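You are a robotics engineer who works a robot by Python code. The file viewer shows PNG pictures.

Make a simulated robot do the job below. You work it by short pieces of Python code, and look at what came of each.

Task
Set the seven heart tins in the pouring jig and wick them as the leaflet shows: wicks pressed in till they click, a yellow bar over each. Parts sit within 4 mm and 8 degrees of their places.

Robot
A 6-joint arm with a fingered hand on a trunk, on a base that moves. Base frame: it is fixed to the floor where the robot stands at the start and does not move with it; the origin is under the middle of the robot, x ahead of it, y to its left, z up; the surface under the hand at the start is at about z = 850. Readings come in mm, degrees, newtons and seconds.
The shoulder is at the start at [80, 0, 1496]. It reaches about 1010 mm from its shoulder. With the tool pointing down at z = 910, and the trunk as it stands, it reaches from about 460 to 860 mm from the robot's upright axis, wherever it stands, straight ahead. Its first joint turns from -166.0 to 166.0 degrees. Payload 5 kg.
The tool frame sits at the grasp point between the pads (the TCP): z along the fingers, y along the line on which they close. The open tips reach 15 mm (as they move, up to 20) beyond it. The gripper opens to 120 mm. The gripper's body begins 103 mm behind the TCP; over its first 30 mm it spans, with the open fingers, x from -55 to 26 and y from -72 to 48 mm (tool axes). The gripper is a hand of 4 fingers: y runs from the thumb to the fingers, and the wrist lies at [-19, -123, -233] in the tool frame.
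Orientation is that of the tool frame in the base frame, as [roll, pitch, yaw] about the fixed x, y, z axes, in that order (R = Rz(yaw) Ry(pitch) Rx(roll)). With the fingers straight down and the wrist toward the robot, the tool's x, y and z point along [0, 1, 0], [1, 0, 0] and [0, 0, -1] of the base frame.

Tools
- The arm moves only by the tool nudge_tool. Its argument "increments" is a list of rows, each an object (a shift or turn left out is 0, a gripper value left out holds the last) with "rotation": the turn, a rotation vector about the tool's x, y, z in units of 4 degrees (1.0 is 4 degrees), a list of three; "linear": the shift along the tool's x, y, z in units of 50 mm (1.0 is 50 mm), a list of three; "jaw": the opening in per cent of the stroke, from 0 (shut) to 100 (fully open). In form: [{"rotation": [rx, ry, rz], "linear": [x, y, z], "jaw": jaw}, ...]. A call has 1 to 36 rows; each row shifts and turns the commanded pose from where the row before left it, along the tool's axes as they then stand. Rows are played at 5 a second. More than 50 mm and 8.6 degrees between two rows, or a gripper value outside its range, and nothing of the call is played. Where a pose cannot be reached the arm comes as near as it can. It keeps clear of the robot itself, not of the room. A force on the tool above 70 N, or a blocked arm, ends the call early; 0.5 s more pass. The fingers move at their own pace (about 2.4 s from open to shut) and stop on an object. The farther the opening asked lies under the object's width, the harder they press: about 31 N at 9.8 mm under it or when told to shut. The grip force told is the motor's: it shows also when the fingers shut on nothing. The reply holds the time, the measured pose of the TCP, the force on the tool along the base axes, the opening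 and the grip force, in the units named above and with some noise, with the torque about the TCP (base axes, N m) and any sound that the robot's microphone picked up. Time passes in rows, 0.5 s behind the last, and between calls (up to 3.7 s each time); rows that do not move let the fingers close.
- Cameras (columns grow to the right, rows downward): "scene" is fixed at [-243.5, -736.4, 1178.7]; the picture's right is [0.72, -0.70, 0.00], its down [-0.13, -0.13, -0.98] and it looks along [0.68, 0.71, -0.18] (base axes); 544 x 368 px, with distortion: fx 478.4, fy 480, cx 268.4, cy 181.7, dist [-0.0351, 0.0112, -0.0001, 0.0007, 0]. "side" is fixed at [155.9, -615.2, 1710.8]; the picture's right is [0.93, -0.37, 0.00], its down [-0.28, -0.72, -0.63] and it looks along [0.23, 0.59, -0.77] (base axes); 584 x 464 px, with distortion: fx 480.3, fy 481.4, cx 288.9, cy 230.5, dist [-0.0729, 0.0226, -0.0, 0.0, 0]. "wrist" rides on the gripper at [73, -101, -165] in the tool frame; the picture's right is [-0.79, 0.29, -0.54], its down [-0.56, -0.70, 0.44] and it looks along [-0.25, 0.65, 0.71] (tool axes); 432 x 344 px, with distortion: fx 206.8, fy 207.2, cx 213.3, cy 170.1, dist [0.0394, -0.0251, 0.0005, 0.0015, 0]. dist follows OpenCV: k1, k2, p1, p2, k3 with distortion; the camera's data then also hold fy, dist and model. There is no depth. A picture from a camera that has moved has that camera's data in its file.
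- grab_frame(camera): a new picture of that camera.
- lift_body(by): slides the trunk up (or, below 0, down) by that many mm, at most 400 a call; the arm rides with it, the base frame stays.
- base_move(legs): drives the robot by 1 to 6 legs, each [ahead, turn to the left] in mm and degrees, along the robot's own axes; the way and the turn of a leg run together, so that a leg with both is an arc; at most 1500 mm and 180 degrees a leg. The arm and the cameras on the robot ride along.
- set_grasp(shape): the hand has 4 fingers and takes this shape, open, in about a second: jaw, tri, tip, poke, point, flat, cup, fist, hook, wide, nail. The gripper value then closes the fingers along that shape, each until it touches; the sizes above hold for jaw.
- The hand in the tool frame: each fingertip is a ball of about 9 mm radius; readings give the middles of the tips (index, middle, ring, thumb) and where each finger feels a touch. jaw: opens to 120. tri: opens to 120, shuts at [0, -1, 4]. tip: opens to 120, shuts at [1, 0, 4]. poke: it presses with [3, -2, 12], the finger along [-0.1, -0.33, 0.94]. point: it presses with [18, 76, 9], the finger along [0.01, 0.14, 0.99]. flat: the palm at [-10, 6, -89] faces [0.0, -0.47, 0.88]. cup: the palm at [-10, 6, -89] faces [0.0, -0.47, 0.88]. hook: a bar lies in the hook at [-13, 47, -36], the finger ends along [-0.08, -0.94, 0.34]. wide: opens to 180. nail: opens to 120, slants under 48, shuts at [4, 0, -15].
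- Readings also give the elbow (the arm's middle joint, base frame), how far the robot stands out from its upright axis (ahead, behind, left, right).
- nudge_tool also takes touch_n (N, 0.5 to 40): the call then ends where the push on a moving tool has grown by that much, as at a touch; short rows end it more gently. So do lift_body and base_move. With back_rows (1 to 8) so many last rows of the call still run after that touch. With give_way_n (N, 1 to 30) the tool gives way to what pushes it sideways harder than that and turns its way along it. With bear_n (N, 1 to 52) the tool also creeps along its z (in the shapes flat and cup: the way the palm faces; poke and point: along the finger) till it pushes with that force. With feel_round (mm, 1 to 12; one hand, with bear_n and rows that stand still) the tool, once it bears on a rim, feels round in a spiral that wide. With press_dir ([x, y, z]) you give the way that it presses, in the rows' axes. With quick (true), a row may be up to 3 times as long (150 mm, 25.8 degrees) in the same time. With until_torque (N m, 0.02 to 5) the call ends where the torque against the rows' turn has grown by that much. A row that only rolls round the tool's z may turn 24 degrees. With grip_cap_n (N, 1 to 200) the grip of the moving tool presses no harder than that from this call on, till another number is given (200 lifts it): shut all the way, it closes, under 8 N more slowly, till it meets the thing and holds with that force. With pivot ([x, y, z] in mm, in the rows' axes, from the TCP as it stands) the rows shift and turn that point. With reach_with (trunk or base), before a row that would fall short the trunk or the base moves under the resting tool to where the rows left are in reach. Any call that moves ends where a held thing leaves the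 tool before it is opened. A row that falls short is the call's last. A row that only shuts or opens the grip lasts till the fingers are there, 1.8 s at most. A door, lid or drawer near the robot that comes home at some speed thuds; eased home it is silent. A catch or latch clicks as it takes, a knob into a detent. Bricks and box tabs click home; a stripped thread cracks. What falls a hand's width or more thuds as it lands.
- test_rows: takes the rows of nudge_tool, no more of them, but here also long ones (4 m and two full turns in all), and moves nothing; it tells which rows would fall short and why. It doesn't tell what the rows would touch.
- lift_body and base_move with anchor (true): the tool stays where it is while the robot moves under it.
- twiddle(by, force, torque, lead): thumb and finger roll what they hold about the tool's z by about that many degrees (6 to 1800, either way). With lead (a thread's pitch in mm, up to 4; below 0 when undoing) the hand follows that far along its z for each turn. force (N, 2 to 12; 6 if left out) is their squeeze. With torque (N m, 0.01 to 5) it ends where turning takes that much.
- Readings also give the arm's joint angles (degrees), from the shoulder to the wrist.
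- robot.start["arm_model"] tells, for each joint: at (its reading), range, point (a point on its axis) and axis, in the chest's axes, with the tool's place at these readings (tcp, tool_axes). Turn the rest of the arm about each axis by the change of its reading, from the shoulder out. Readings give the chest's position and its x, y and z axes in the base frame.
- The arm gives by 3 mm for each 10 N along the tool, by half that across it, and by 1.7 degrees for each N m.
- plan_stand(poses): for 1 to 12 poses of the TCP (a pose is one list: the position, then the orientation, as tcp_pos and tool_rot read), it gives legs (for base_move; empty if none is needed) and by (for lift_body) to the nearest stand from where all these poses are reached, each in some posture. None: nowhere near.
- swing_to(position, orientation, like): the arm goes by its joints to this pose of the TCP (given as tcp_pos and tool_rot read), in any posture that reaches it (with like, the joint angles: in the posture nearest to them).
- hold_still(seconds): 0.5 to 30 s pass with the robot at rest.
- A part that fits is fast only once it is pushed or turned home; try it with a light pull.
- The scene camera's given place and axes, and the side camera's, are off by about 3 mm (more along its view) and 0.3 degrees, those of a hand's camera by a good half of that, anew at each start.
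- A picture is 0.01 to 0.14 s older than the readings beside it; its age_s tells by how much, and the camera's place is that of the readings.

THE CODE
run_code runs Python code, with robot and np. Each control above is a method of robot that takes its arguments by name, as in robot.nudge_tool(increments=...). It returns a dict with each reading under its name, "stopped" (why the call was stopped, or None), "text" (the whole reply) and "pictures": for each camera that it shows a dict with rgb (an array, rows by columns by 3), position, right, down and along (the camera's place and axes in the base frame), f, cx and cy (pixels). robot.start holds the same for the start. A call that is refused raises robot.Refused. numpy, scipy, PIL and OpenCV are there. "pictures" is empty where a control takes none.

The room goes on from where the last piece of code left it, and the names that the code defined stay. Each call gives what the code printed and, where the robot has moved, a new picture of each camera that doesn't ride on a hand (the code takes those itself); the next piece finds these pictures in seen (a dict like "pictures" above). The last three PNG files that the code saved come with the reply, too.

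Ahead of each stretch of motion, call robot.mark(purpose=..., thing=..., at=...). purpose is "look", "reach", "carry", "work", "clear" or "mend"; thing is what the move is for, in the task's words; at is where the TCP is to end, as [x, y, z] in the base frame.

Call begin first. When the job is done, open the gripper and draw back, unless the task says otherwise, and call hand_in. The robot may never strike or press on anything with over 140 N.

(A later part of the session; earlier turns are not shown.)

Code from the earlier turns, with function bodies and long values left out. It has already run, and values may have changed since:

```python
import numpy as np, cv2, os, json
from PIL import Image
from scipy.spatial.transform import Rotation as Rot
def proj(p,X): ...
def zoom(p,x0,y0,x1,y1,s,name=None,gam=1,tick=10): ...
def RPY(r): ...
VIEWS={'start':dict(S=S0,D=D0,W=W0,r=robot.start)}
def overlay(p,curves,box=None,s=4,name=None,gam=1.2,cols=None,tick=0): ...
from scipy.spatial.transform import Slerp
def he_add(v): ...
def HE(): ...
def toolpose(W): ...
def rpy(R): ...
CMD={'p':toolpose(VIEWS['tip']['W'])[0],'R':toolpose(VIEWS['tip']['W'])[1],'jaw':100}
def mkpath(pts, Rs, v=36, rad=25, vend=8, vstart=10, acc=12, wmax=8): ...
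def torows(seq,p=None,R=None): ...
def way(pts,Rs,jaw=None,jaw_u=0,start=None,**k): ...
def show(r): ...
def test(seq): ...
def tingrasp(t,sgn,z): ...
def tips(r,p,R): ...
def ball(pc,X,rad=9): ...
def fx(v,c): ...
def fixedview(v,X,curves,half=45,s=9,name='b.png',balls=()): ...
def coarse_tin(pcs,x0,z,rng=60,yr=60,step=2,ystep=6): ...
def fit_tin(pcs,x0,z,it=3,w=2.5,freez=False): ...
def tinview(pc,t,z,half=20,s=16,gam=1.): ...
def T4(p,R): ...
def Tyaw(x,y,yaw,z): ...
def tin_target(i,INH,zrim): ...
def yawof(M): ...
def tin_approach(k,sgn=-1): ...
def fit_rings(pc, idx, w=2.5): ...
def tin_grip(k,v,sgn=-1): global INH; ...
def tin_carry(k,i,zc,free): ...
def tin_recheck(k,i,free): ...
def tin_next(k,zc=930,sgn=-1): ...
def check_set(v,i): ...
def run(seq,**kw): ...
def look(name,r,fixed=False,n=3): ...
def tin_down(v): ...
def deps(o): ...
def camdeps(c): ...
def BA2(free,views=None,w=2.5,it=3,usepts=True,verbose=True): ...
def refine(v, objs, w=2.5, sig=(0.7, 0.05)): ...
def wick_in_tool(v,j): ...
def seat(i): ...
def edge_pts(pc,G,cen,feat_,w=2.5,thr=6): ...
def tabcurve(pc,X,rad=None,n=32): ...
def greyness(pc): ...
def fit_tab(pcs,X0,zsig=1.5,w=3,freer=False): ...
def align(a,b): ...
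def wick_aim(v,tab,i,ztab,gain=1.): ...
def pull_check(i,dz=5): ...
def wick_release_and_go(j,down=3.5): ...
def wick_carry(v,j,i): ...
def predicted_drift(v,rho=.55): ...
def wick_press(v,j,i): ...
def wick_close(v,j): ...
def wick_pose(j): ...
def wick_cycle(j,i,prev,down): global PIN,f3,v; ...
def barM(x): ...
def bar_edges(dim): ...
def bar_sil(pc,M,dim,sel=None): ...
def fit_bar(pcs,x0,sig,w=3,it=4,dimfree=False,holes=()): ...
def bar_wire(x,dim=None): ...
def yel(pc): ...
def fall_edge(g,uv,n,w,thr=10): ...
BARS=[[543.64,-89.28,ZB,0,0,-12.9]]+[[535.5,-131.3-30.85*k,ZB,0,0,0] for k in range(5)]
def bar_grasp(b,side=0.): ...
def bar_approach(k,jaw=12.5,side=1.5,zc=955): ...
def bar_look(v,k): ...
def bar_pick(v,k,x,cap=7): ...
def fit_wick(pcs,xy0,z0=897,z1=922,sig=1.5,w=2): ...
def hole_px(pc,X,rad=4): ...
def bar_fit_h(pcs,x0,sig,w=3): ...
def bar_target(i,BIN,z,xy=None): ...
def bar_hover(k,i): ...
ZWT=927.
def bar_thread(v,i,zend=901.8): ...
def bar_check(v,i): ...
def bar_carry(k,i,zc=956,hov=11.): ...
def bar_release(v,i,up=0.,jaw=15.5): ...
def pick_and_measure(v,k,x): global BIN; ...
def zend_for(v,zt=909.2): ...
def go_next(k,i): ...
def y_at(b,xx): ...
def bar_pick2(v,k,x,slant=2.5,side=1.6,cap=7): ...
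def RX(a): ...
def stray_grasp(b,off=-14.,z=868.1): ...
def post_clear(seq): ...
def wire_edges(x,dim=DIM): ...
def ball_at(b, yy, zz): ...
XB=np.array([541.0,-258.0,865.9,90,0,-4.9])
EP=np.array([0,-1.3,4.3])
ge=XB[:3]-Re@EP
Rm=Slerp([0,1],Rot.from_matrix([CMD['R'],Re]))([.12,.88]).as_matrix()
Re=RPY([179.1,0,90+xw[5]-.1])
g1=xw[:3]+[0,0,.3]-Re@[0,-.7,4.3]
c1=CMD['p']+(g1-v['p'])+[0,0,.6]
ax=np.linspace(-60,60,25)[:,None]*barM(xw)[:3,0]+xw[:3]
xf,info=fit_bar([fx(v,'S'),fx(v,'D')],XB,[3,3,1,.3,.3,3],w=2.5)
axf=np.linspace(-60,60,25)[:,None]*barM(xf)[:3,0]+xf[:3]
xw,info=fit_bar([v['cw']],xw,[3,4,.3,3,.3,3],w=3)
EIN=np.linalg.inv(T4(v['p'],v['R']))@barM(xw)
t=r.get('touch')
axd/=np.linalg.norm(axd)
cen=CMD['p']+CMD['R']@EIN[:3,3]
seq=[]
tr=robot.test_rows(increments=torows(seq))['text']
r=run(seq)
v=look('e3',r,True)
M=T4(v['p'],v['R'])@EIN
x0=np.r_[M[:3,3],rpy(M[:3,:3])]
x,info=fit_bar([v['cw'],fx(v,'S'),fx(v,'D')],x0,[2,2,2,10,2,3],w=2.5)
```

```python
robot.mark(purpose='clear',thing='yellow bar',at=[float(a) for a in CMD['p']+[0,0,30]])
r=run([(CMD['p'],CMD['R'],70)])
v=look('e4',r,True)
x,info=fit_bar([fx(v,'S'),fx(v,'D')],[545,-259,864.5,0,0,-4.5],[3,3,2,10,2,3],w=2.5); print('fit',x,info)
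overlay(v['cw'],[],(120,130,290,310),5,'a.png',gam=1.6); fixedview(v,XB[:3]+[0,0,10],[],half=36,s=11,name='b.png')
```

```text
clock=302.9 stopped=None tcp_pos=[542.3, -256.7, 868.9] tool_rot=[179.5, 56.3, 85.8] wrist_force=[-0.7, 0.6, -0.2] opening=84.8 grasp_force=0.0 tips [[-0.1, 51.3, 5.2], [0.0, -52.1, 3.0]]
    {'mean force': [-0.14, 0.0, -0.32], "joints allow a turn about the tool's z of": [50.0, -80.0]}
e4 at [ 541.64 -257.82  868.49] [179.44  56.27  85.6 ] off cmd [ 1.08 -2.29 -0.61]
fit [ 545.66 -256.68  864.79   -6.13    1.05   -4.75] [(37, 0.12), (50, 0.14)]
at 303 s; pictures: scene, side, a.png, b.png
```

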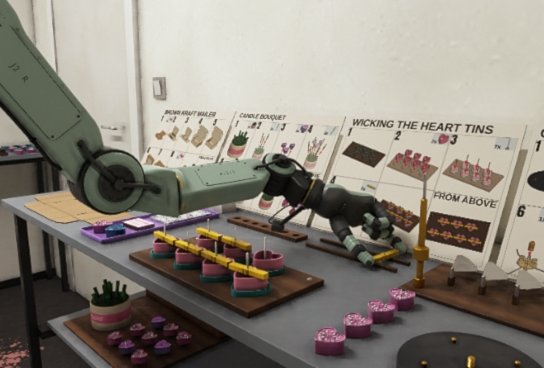

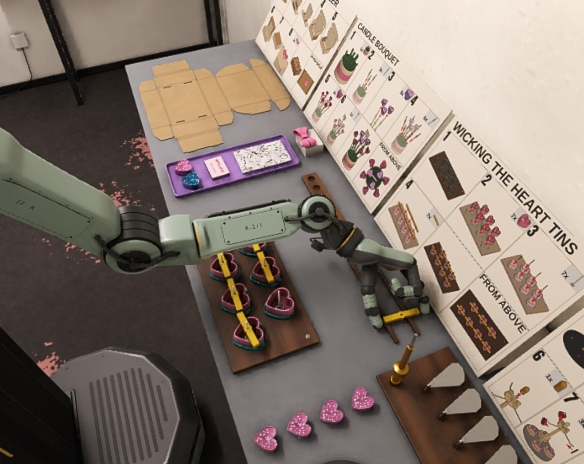

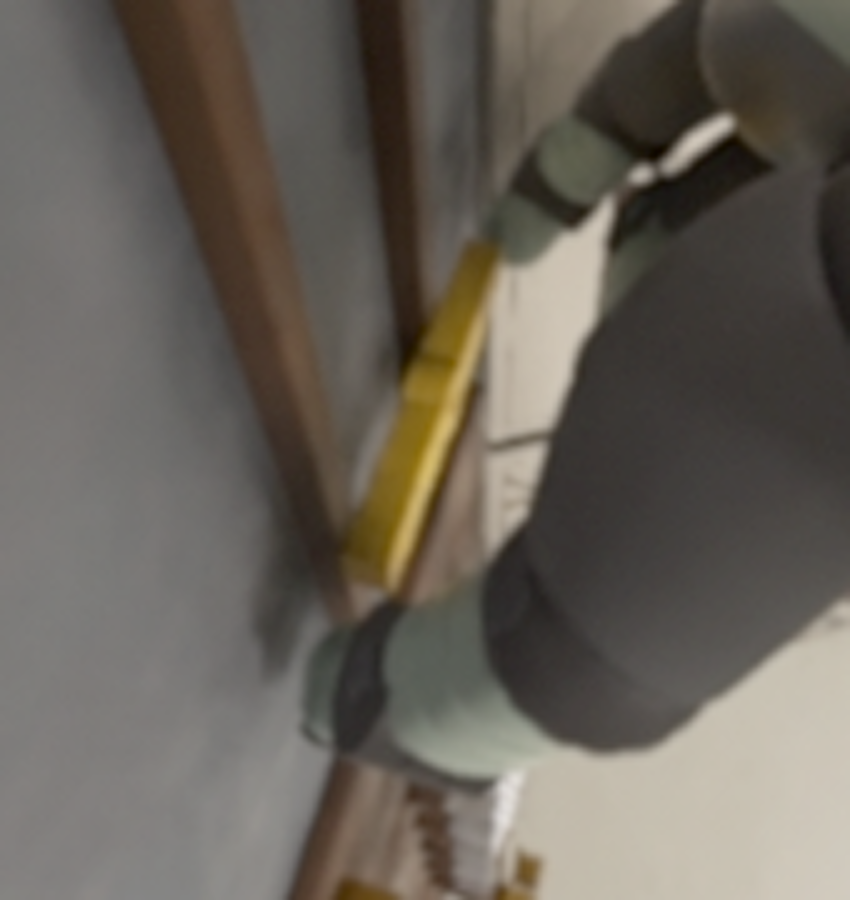

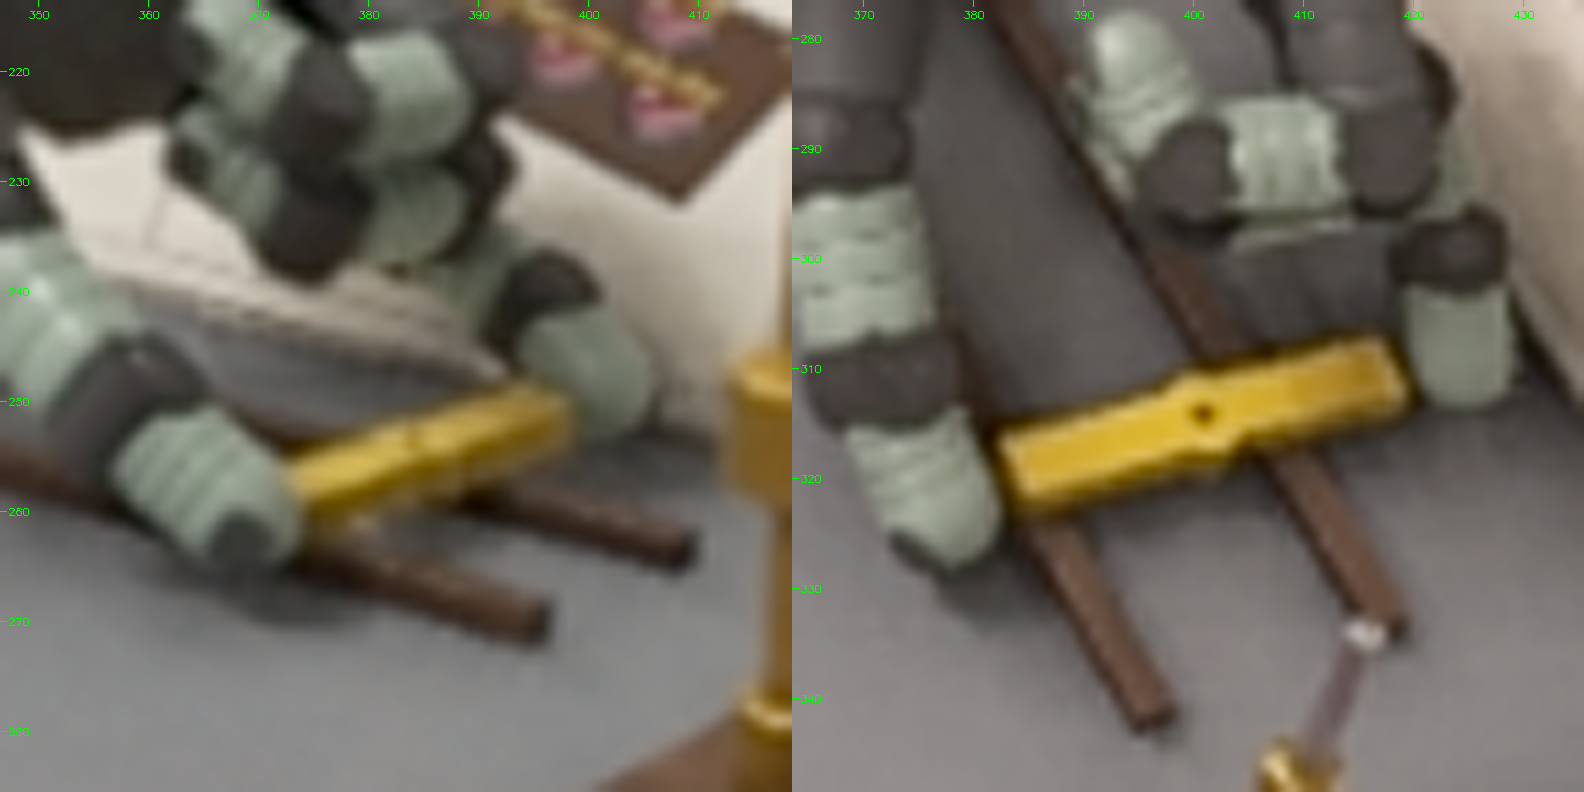

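```python
BARS[6]=[545.0,-256.8,864.7,0,0,-4.7]; g,Rg=bar_grasp(BARS[6],0.5); off=np.array([1.3,-1.,0.3])
sl=Slerp([0,1],Rot.from_matrix([CMD['R'],Rg]))([.06,.6]).as_matrix()
seq=way([CMD['p']+[2,2,26],g-off+[3,0,46],g-off+[0,0,19]],[sl[0],sl[1],Rg],rad=[10,14],jaw=12.5,jaw_u=1.0,vend=5,vstart=7)
K=np.array([[0,52,5],[0,-53,4],[-42,50,-20],[-42,-10,-20],[73,-101,-165],[29,77,-60],[-60,77,-60]])
print(np.array([(K@R.T+p)[:,2] for p,R,_ in seq]).round().astype(int).T); print('max x',np.array([(K@R.T+p)[:,0].max() for p,R,_ in seq]).round()); print(post_clear(seq))
tr=robot.test_rows(increments=torows(seq))['text']; print(tr); assert tr.startswith('every')
assert min((K[:2]@R.T+p)[:,2].min() for p,R,j in seq[2:11])>882
robot.mark(purpose='reach',thing='yellow bar',at=[float(a) for a in g])
r=run(seq); assert r['stopped'] is None
v=look('b6',r,True)
x,info=bar_look(v,6)
x,*inf=bar_fit_h([v['cw']],x,[3,3,.3,.01,.01,3]); print(x,inf)
overlay(v['cw'],[bar_wire(x)],(120,140,280,290),6,'a.png')
```

```text
[[ 878  895  900  906  910  914  917  918  917  915  910  903  897  892  888  887]
 [ 876  889  890  890  891  892  893  893  893  892  890  887  884  883  882  881]
 [ 926  944  948  952  956  958  958  957  955  950  942  933  924  918  914  912]
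 [ 925  940  942  943  944  945  944  943  940  936  931  923  917  912  909  908]
 [ 911  930  938  948  960  972  984  996 1008 1018 1027 1034 1040 1043 1046 1047]
 [ 892  913  923  934  944  954  961  967  971  972  971  967  962  958  955  953]
 [ 965  984  991  997 1002 1005 1007 1006 1004  998  990  979  969  961  956  953]]
max x [624. 627. 630. 632. 631. 629. 625. 619. 612. 603. 601. 608. 612. 614. 615. 615.]
[80. 83. 86. 87. 86. 82. 77. 69. 60. 50. 42. 37. 38. 41. 43. 45.]
every row is in reach
fingertips at the last pose, as now bent (base frame): [[530.0, -307.0, 888.0], [524.0, -246.0, 946.0], [502.0, -241.0, 955.0], [538.0, -204.0, 883.0]]
clock=306.4 stopped=None tcp_pos=[533.2, -256.0, 887.2] tool_rot=[176.0, -0.1, -4.7] wrist_force=[-0.5, -0.9, -0.9] opening=16.8 grasp_force=0.0 tips [[2.5, 16.6, 4.9], [-0.4, -18.0, 2.6]]
    {"joints allow a turn about the tool's z of": [10.0, -140.0]}
b6 at [ 534.73 -256.32  888.18] [176.07   0.05  -4.78] off cmd [ 1.97 -0.57 -0.35]
bar 6 [ 543.88 -256.81  864.71    0.      0.     -5.21] [(34, 0.14)] expected [545.0, -256.8]
[ 544.2  -256.88  864.68    0.      0.     -5.14] [[(34, 0.13)], 51.2, array([0.11, 0.09])]
at 306 s; pictures: scene, side, a.png
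```

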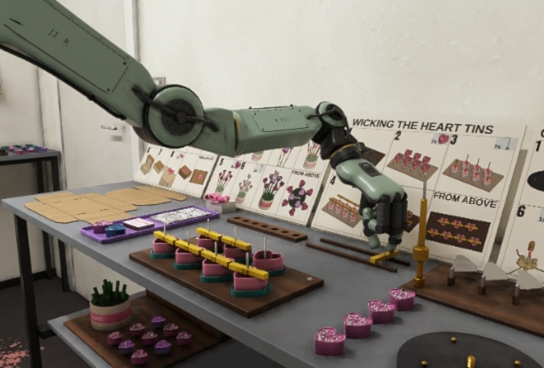

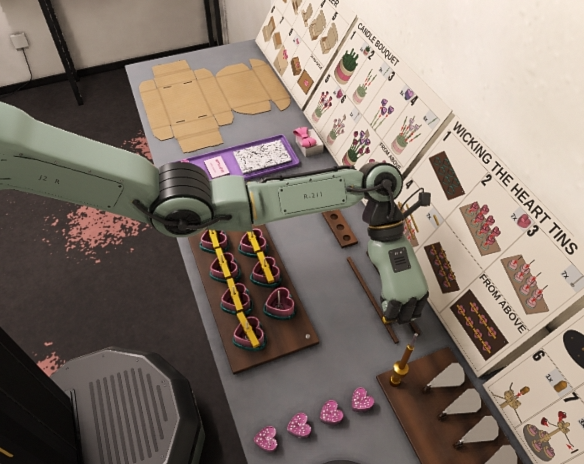

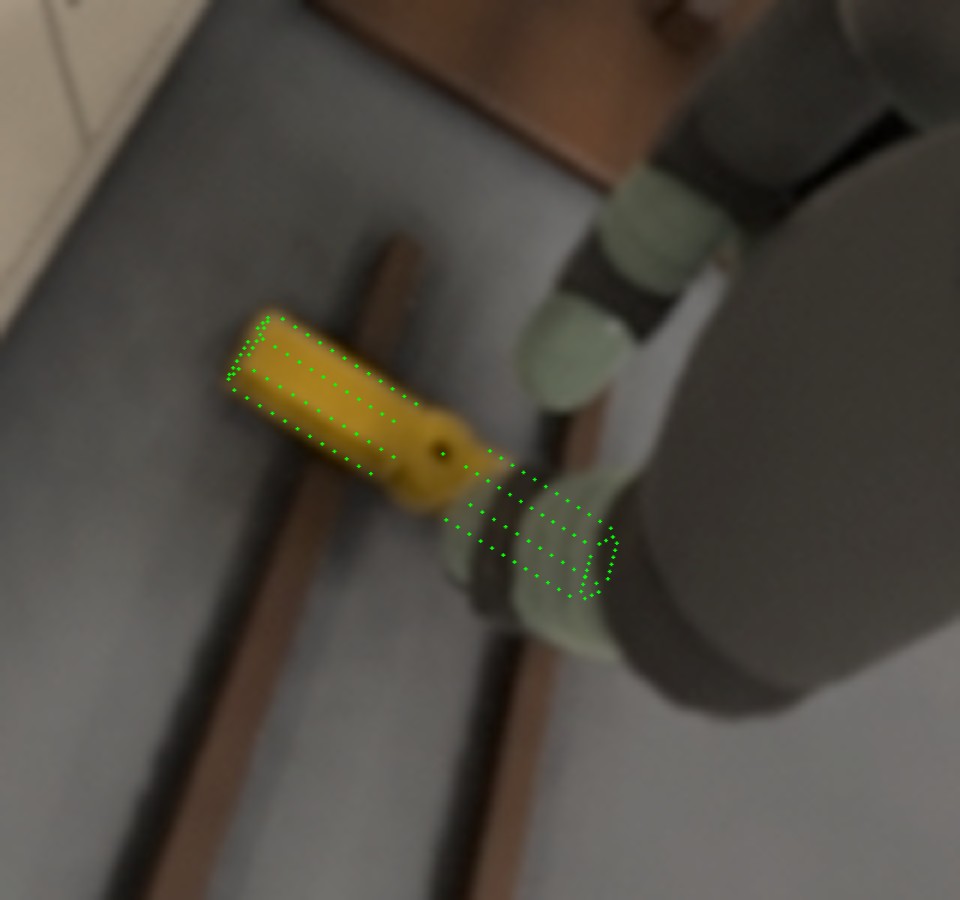

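```python
v,x=pick_and_measure(v,6,x)
v=bar_carry(6,2)
```

```text
to [ 532.01 -257.19  870.04]
clock=307.5 stopped=None tcp_pos=[532.8, -258.1, 870.7] tool_rot=[176.0, 0.1, -5.1] wrist_force=[0.0, 0.0, 0.6] opening=16.8 grasp_force=0.0 tips [[2.5, 16.6, 4.9], [-0.4, -18.0, 2.6]]
    {"joints allow a turn about the tool's z of": [10.0, -140.0]}
clock=308.2 stopped=None tcp_pos=[532.5, -256.9, 871.8] tool_rot=[176.0, 0.1, -5.1] wrist_force=[-0.3, -0.4, 1.8] opening=7.3 grasp_force=5.1 tips [[2.1, 14.2, 5.5], [0.0, -14.9, 3.7]]
    {'touch': [[2.3, 5.9, 5.9], None, None, [-0.1, -5.9, 3.7]], "joints allow a turn about the tool's z of": [10.0, -140.0]}
bc6 at [ 534.69 -256.61  871.14] [176.03   0.11  -5.14] off cmd [ 2.59 -0.41  1.1 ]
bar 6 [ 543.85 -258.04  864.72    0.      0.     -2.73] [(36, 0.11)] expected [545.0, -256.8]
[ 544.13 -258.28  864.66    0.      0.     -2.35] [[(36, 0.14)], 44.7, array([0.16, 0.29])]
BIN [9.57 0.37 6.51] [-176.04    0.3    -2.78]
clock=312.3 stopped=None tcp_pos=[322.1, -160.6, 943.6] tool_rot=[176.0, 0.4, 87.0] wrist_force=[0.5, -1.0, -1.3] opening=8.9 grasp_force=7.2 tips [[2.1, 12.0, 5.1], [0.0, -14.6, 2.8]]
    {'touch': [[2.0, 6.0, 4.8], None, None, [-0.2, -5.2, 4.0]], "joints allow a turn about the tool's z of": [90.0, -60.0]}
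bp6 at [ 322.13 -162.88  944.46] [176.02   0.28  87.16] off cmd [ 0.53 -2.24 -0.03]
refined [-1.29 -1.1   0.46  0.02 -0.02  0.04] 250 tool [ 322.99 -161.29  943.93]
pred [ 324.28 -151.8   937.42   -0.01    0.12   89.95] 
fit  [ 323.65 -151.24  936.79   -0.64    0.82   92.94] [[(37, 0.07), (40, 0.17), (28, 0.18)], 73.9, array([-0.01,  0.09])]
wick [ 321.75 -150.03] [12, 12] seat [ 322.89 -151.14]
at 312 s; pictures: scene, side, a.png, b.png
```

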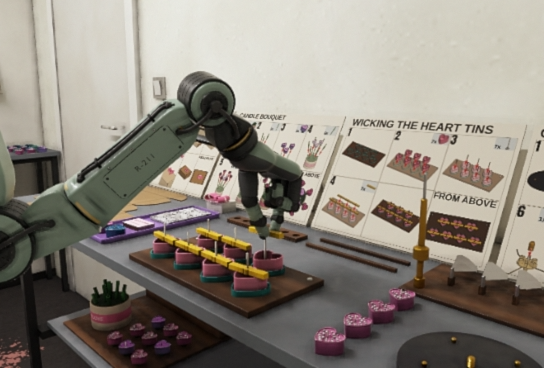

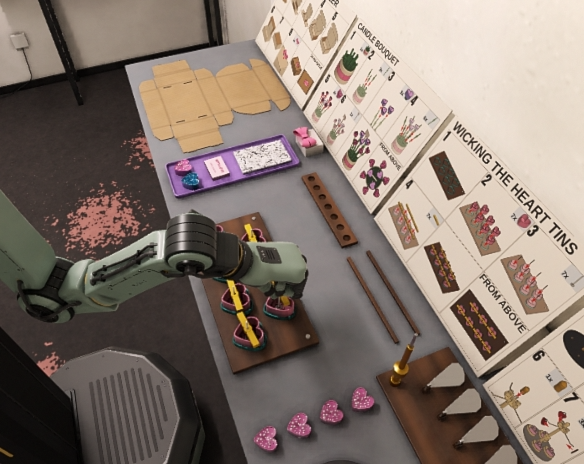

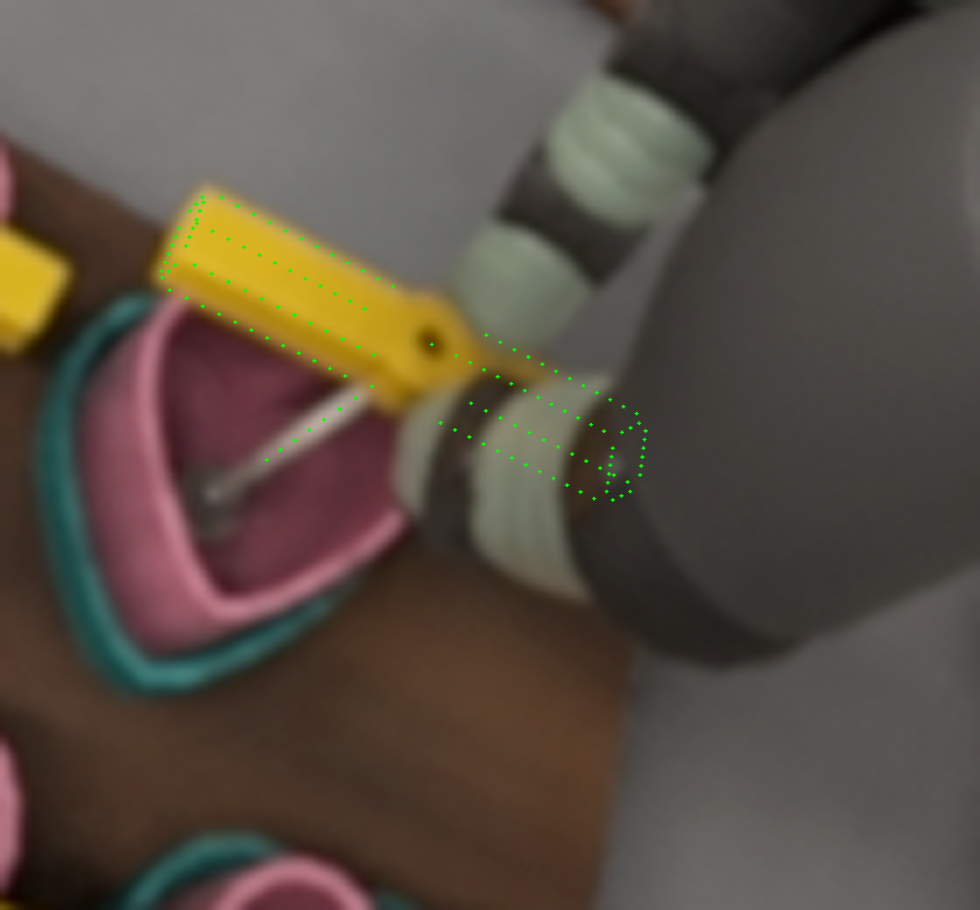

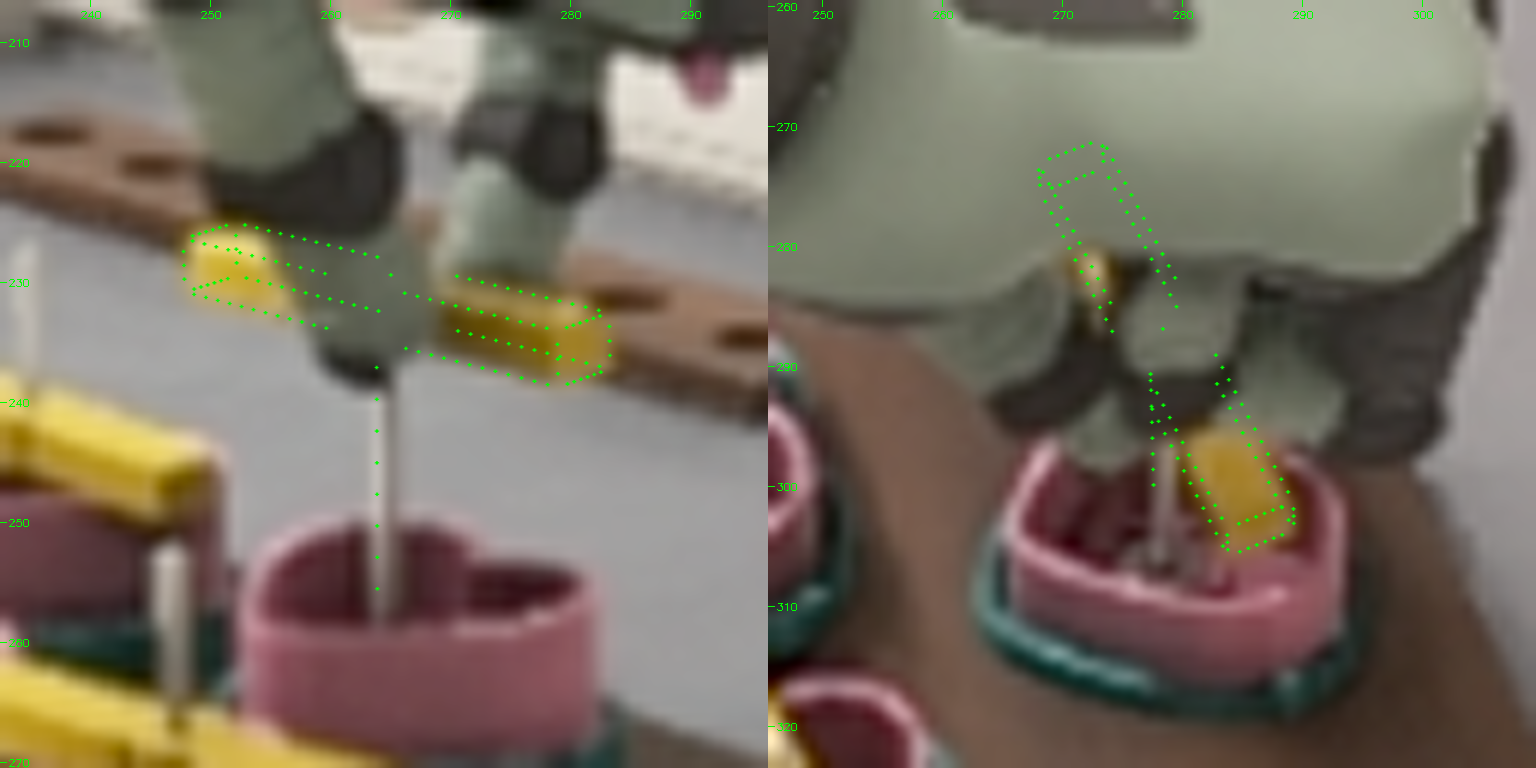

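```python
line=np.c_[np.tile(seat(2),(8,1)),np.linspace(872,ZWT,8)]
rows_=[]
for vv in (VIEWS['b6'],v):
    ims=[]
    for cc in 'SD':
        pc=fx(vv,cc); u=proj(pc,np.r_[seat(2),905]); ims.append(overlay(pc,[line],(u[0]-18,u[1]-18,u[0]+18,u[1]+18),20,gam=1.3,tick=5)[:700,:700])
    rows_.append(np.hstack(ims))
Image.fromarray(np.vstack(rows_)).save('b.png')
print(fit_wick([fx(VIEWS['b6'],'S'),fx(VIEWS['b6'],'D')],seat(2),z0=905,z1=924), fit_wick([v['cw'],fx(v,'D')],seat(2),z0=897,z1=912),seat(2))
overlay(v['cw'],[line],(150,190,220,250),12,'a.png')
```

```text
(array([ 323.76, -148.18]), [12, 12]) (array([ 323.7 , -151.27]), [12, 10]) [ 322.89 -151.14]
at 312 s; pictures: b.png, a.png
```

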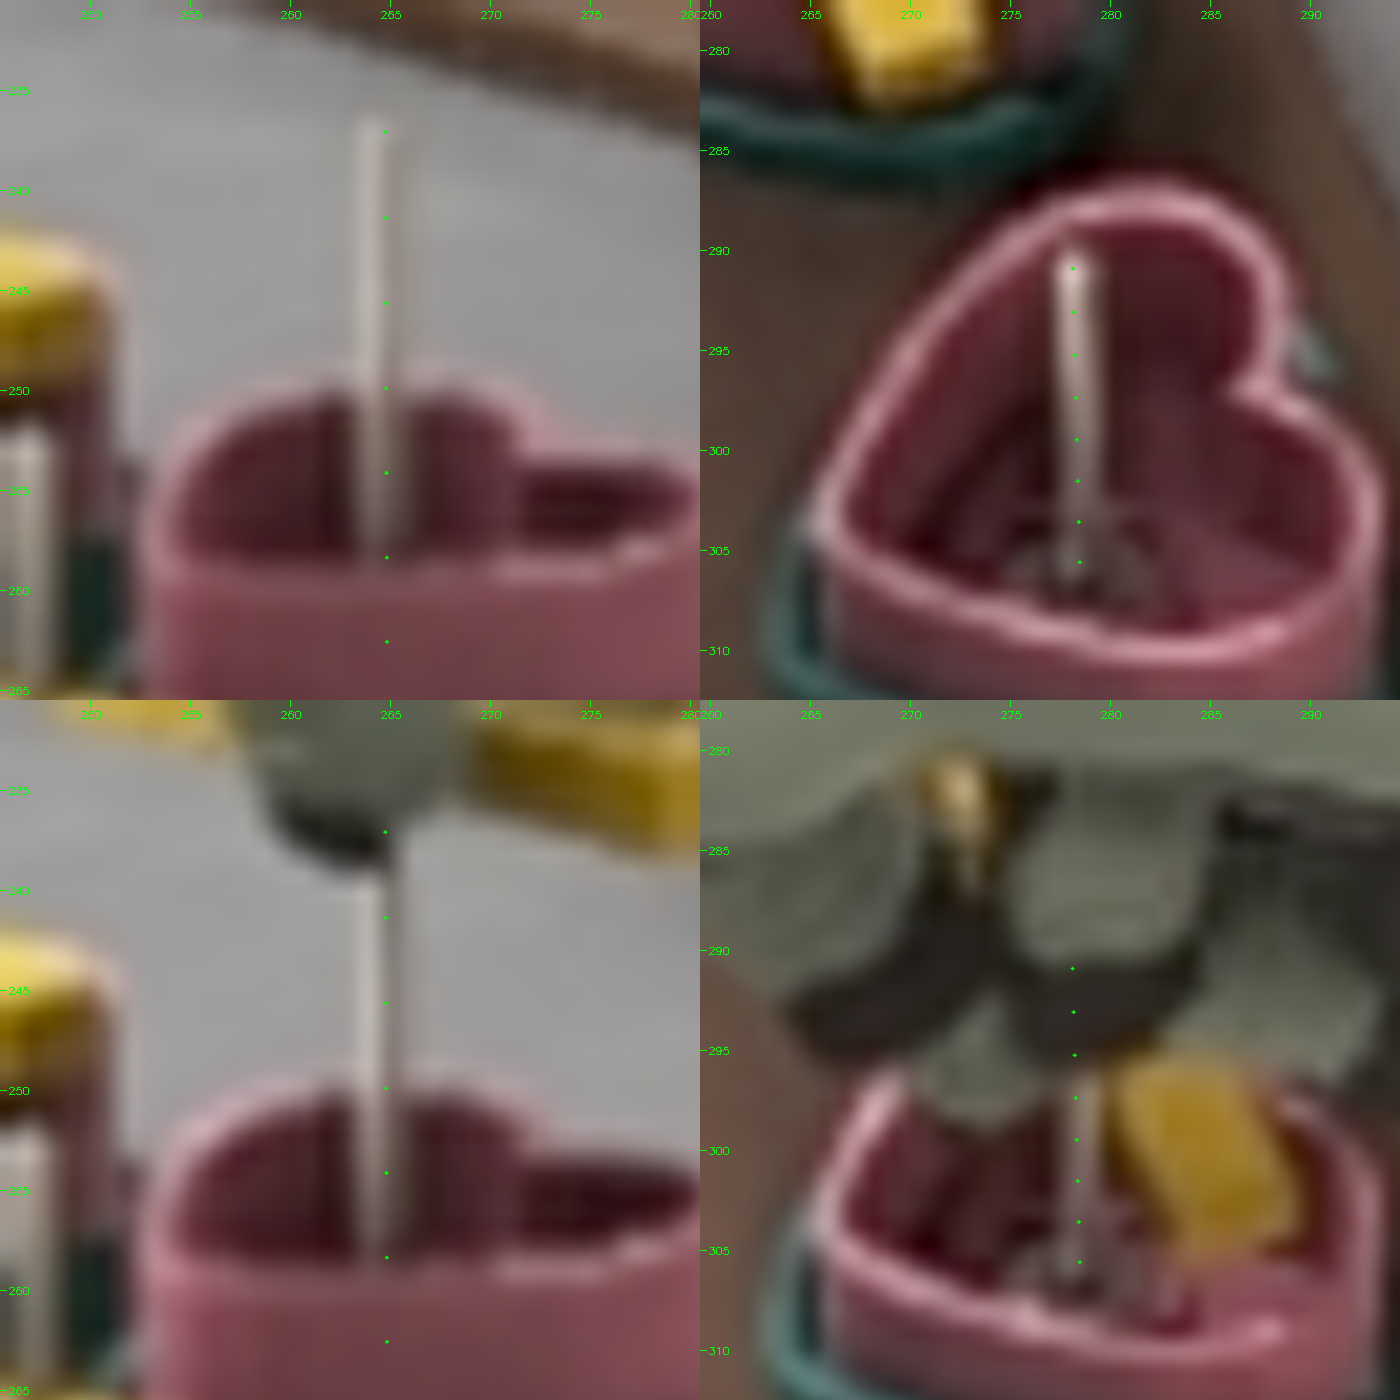

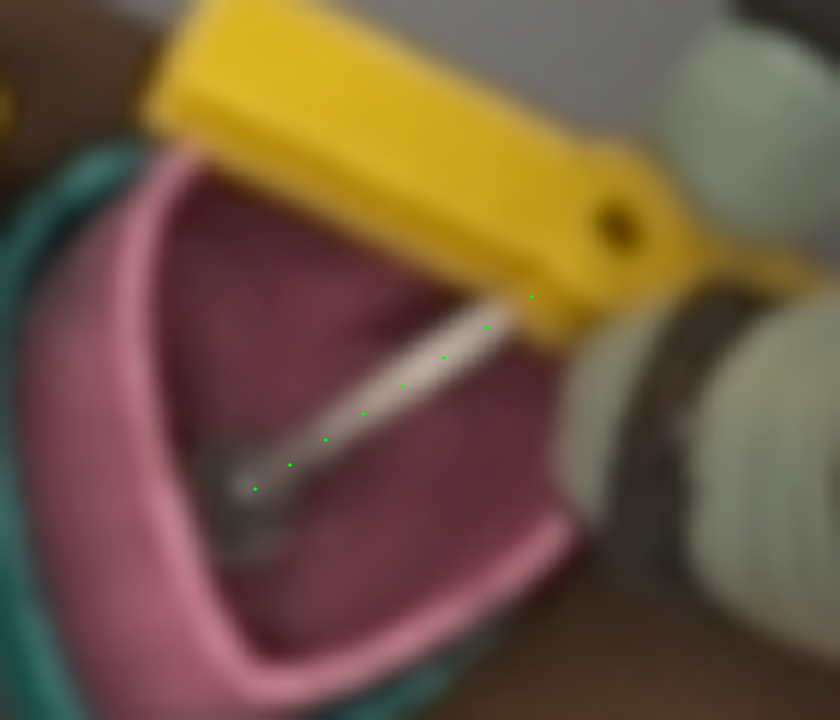

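```python
v['wx']=seat(2)+[.4,.7]; v['bar'][5]=91.8
MEANOFF=np.array([.8,-.8,0])
v=bar_thread(v,2,zend=zend_for(v,909.3))
print(v['p'],CMD['p'])
```

```text
corr [-0.36  0.58  0.  ] -1.7999999999999972 34.962468501741796
clock=314.4 stopped=None tcp_pos=[322.3, -159.6, 910.9] tool_rot=[176.0, 0.4, 85.6] wrist_force=[0.6, -0.2, 0.5] opening=9.1 grasp_force=6.9 tips [[2.1, 12.0, 5.1], [0.0, -14.6, 2.8]]
    {'touch': [[2.2, 6.1, 5.5], None, None, [0.0, -5.7, 3.9]], "joints allow a turn about the tool's z of": [90.0, -70.0]}
bd at [ 322.46 -158.84  910.39] [176.03   0.24  85.63] off cmd [1.54 1.19 0.87]
refined [ 0.01  0.18  0.55 -0.   -0.    0.02] 199 tool [ 322.7  -159.09  909.93]
pred [ 323.64 -149.06  902.79   -0.62    0.82   90.26] 
fit  [ 323.83 -149.13  902.66   -2.37    1.2    90.09] [(32, 0.17), (38, 0.12), (22, 0.2)]
[ 322.7  -159.09  909.93] [ 320.93 -160.03  909.52]
at 314 s; pictures: scene, side, a.png, b.png
```

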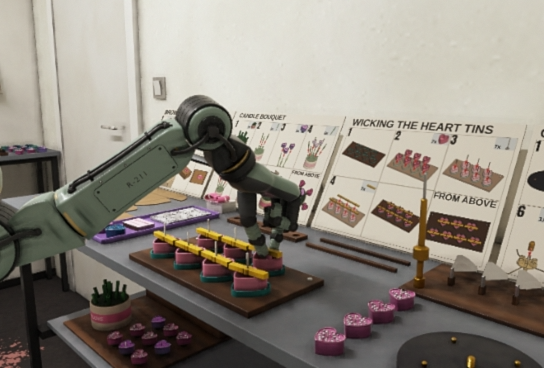

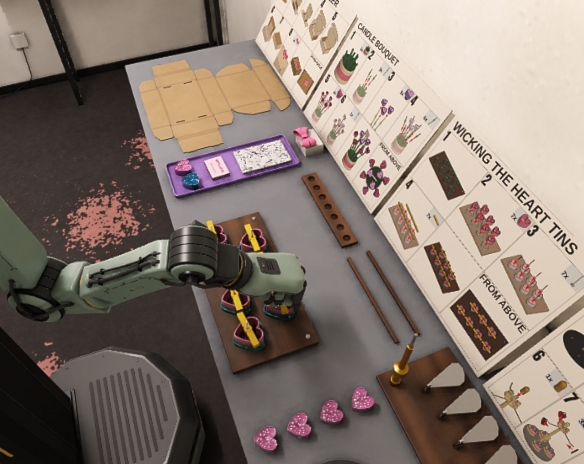

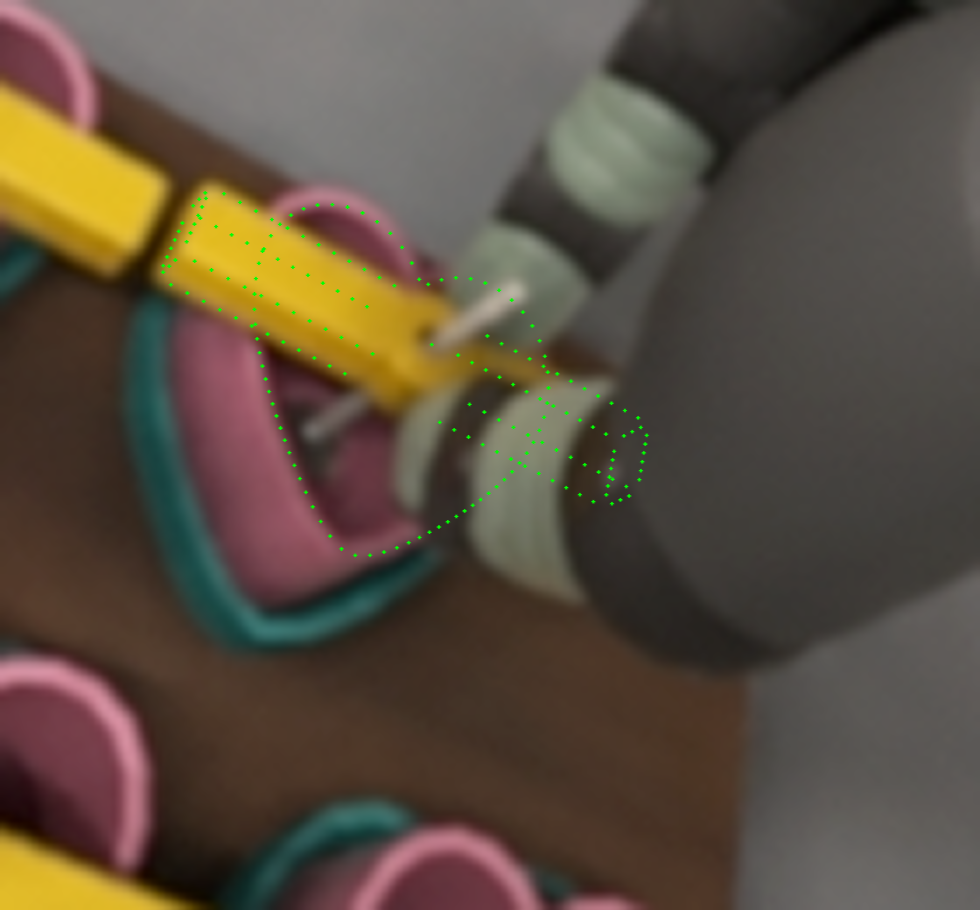

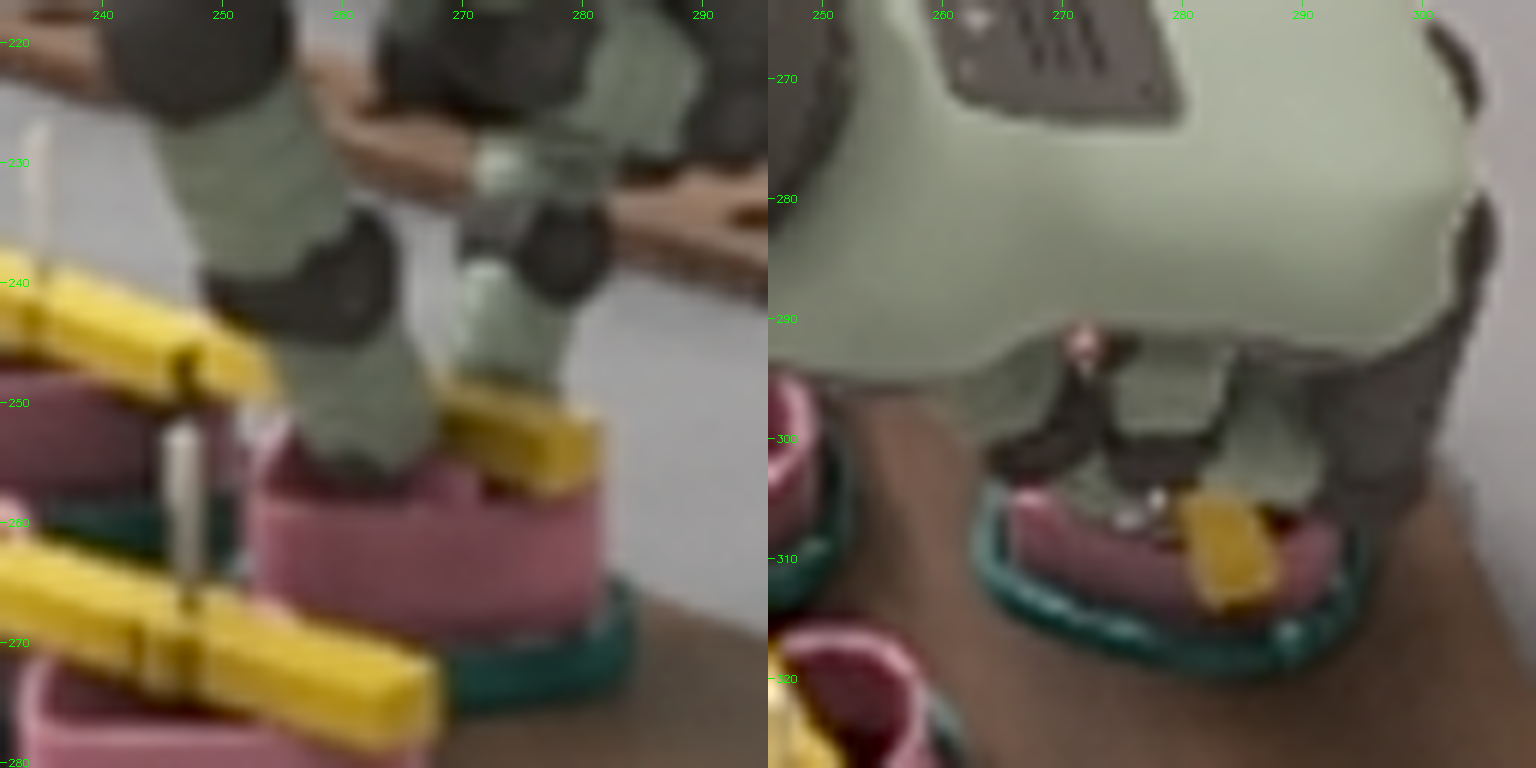

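```python
v=bar_release(v,2,up=0.)
pcs=[fx(v,'S'),fx(v,'D')]
x6,info=fit_bar(pcs,np.r_[seat(6),898,0,0,96],[3,3,.5,.5,.5,6],w=2.5); print('bar at 6',x6,info)
Image.fromarray(zoom(v['cw'],0,130,432,344,3,None,1.3,20)).save('c.png')
```

```text
clock=315.9 stopped=None tcp_pos=[322.3, -159.6, 911.0] tool_rot=[176.0, 0.4, 85.6] wrist_force=[0.4, -0.1, -0.2] opening=17.4 grasp_force=0.0 tips [[1.2, 17.3, 4.5], [-0.7, -19.4, 3.0]]
    {'mean force': [0.05, 0.07, 0.01], "joints allow a turn about the tool's z of": [90.0, -70.0]}
br at [ 322.41 -158.81  910.46] [176.01   0.26  85.62] off cmd [1.48 1.22 0.94]
refined [-0.1   0.27  0.71 -0.   -0.    0.02] 200 tool [ 322.67 -159.06  909.78]
released [ 324.11 -150.27  898.01   -0.96   -0.31   90.03] [(36, 0.15), (37, 0.13), (23, 0.13)]
bar at 6 [ 246.06 -191.36  898.04   -0.05    0.06   96.38] [(57, 0.16), (54, 0.11)]
at 316 s; pictures: scene, side, a.png, b.png, c.png
```

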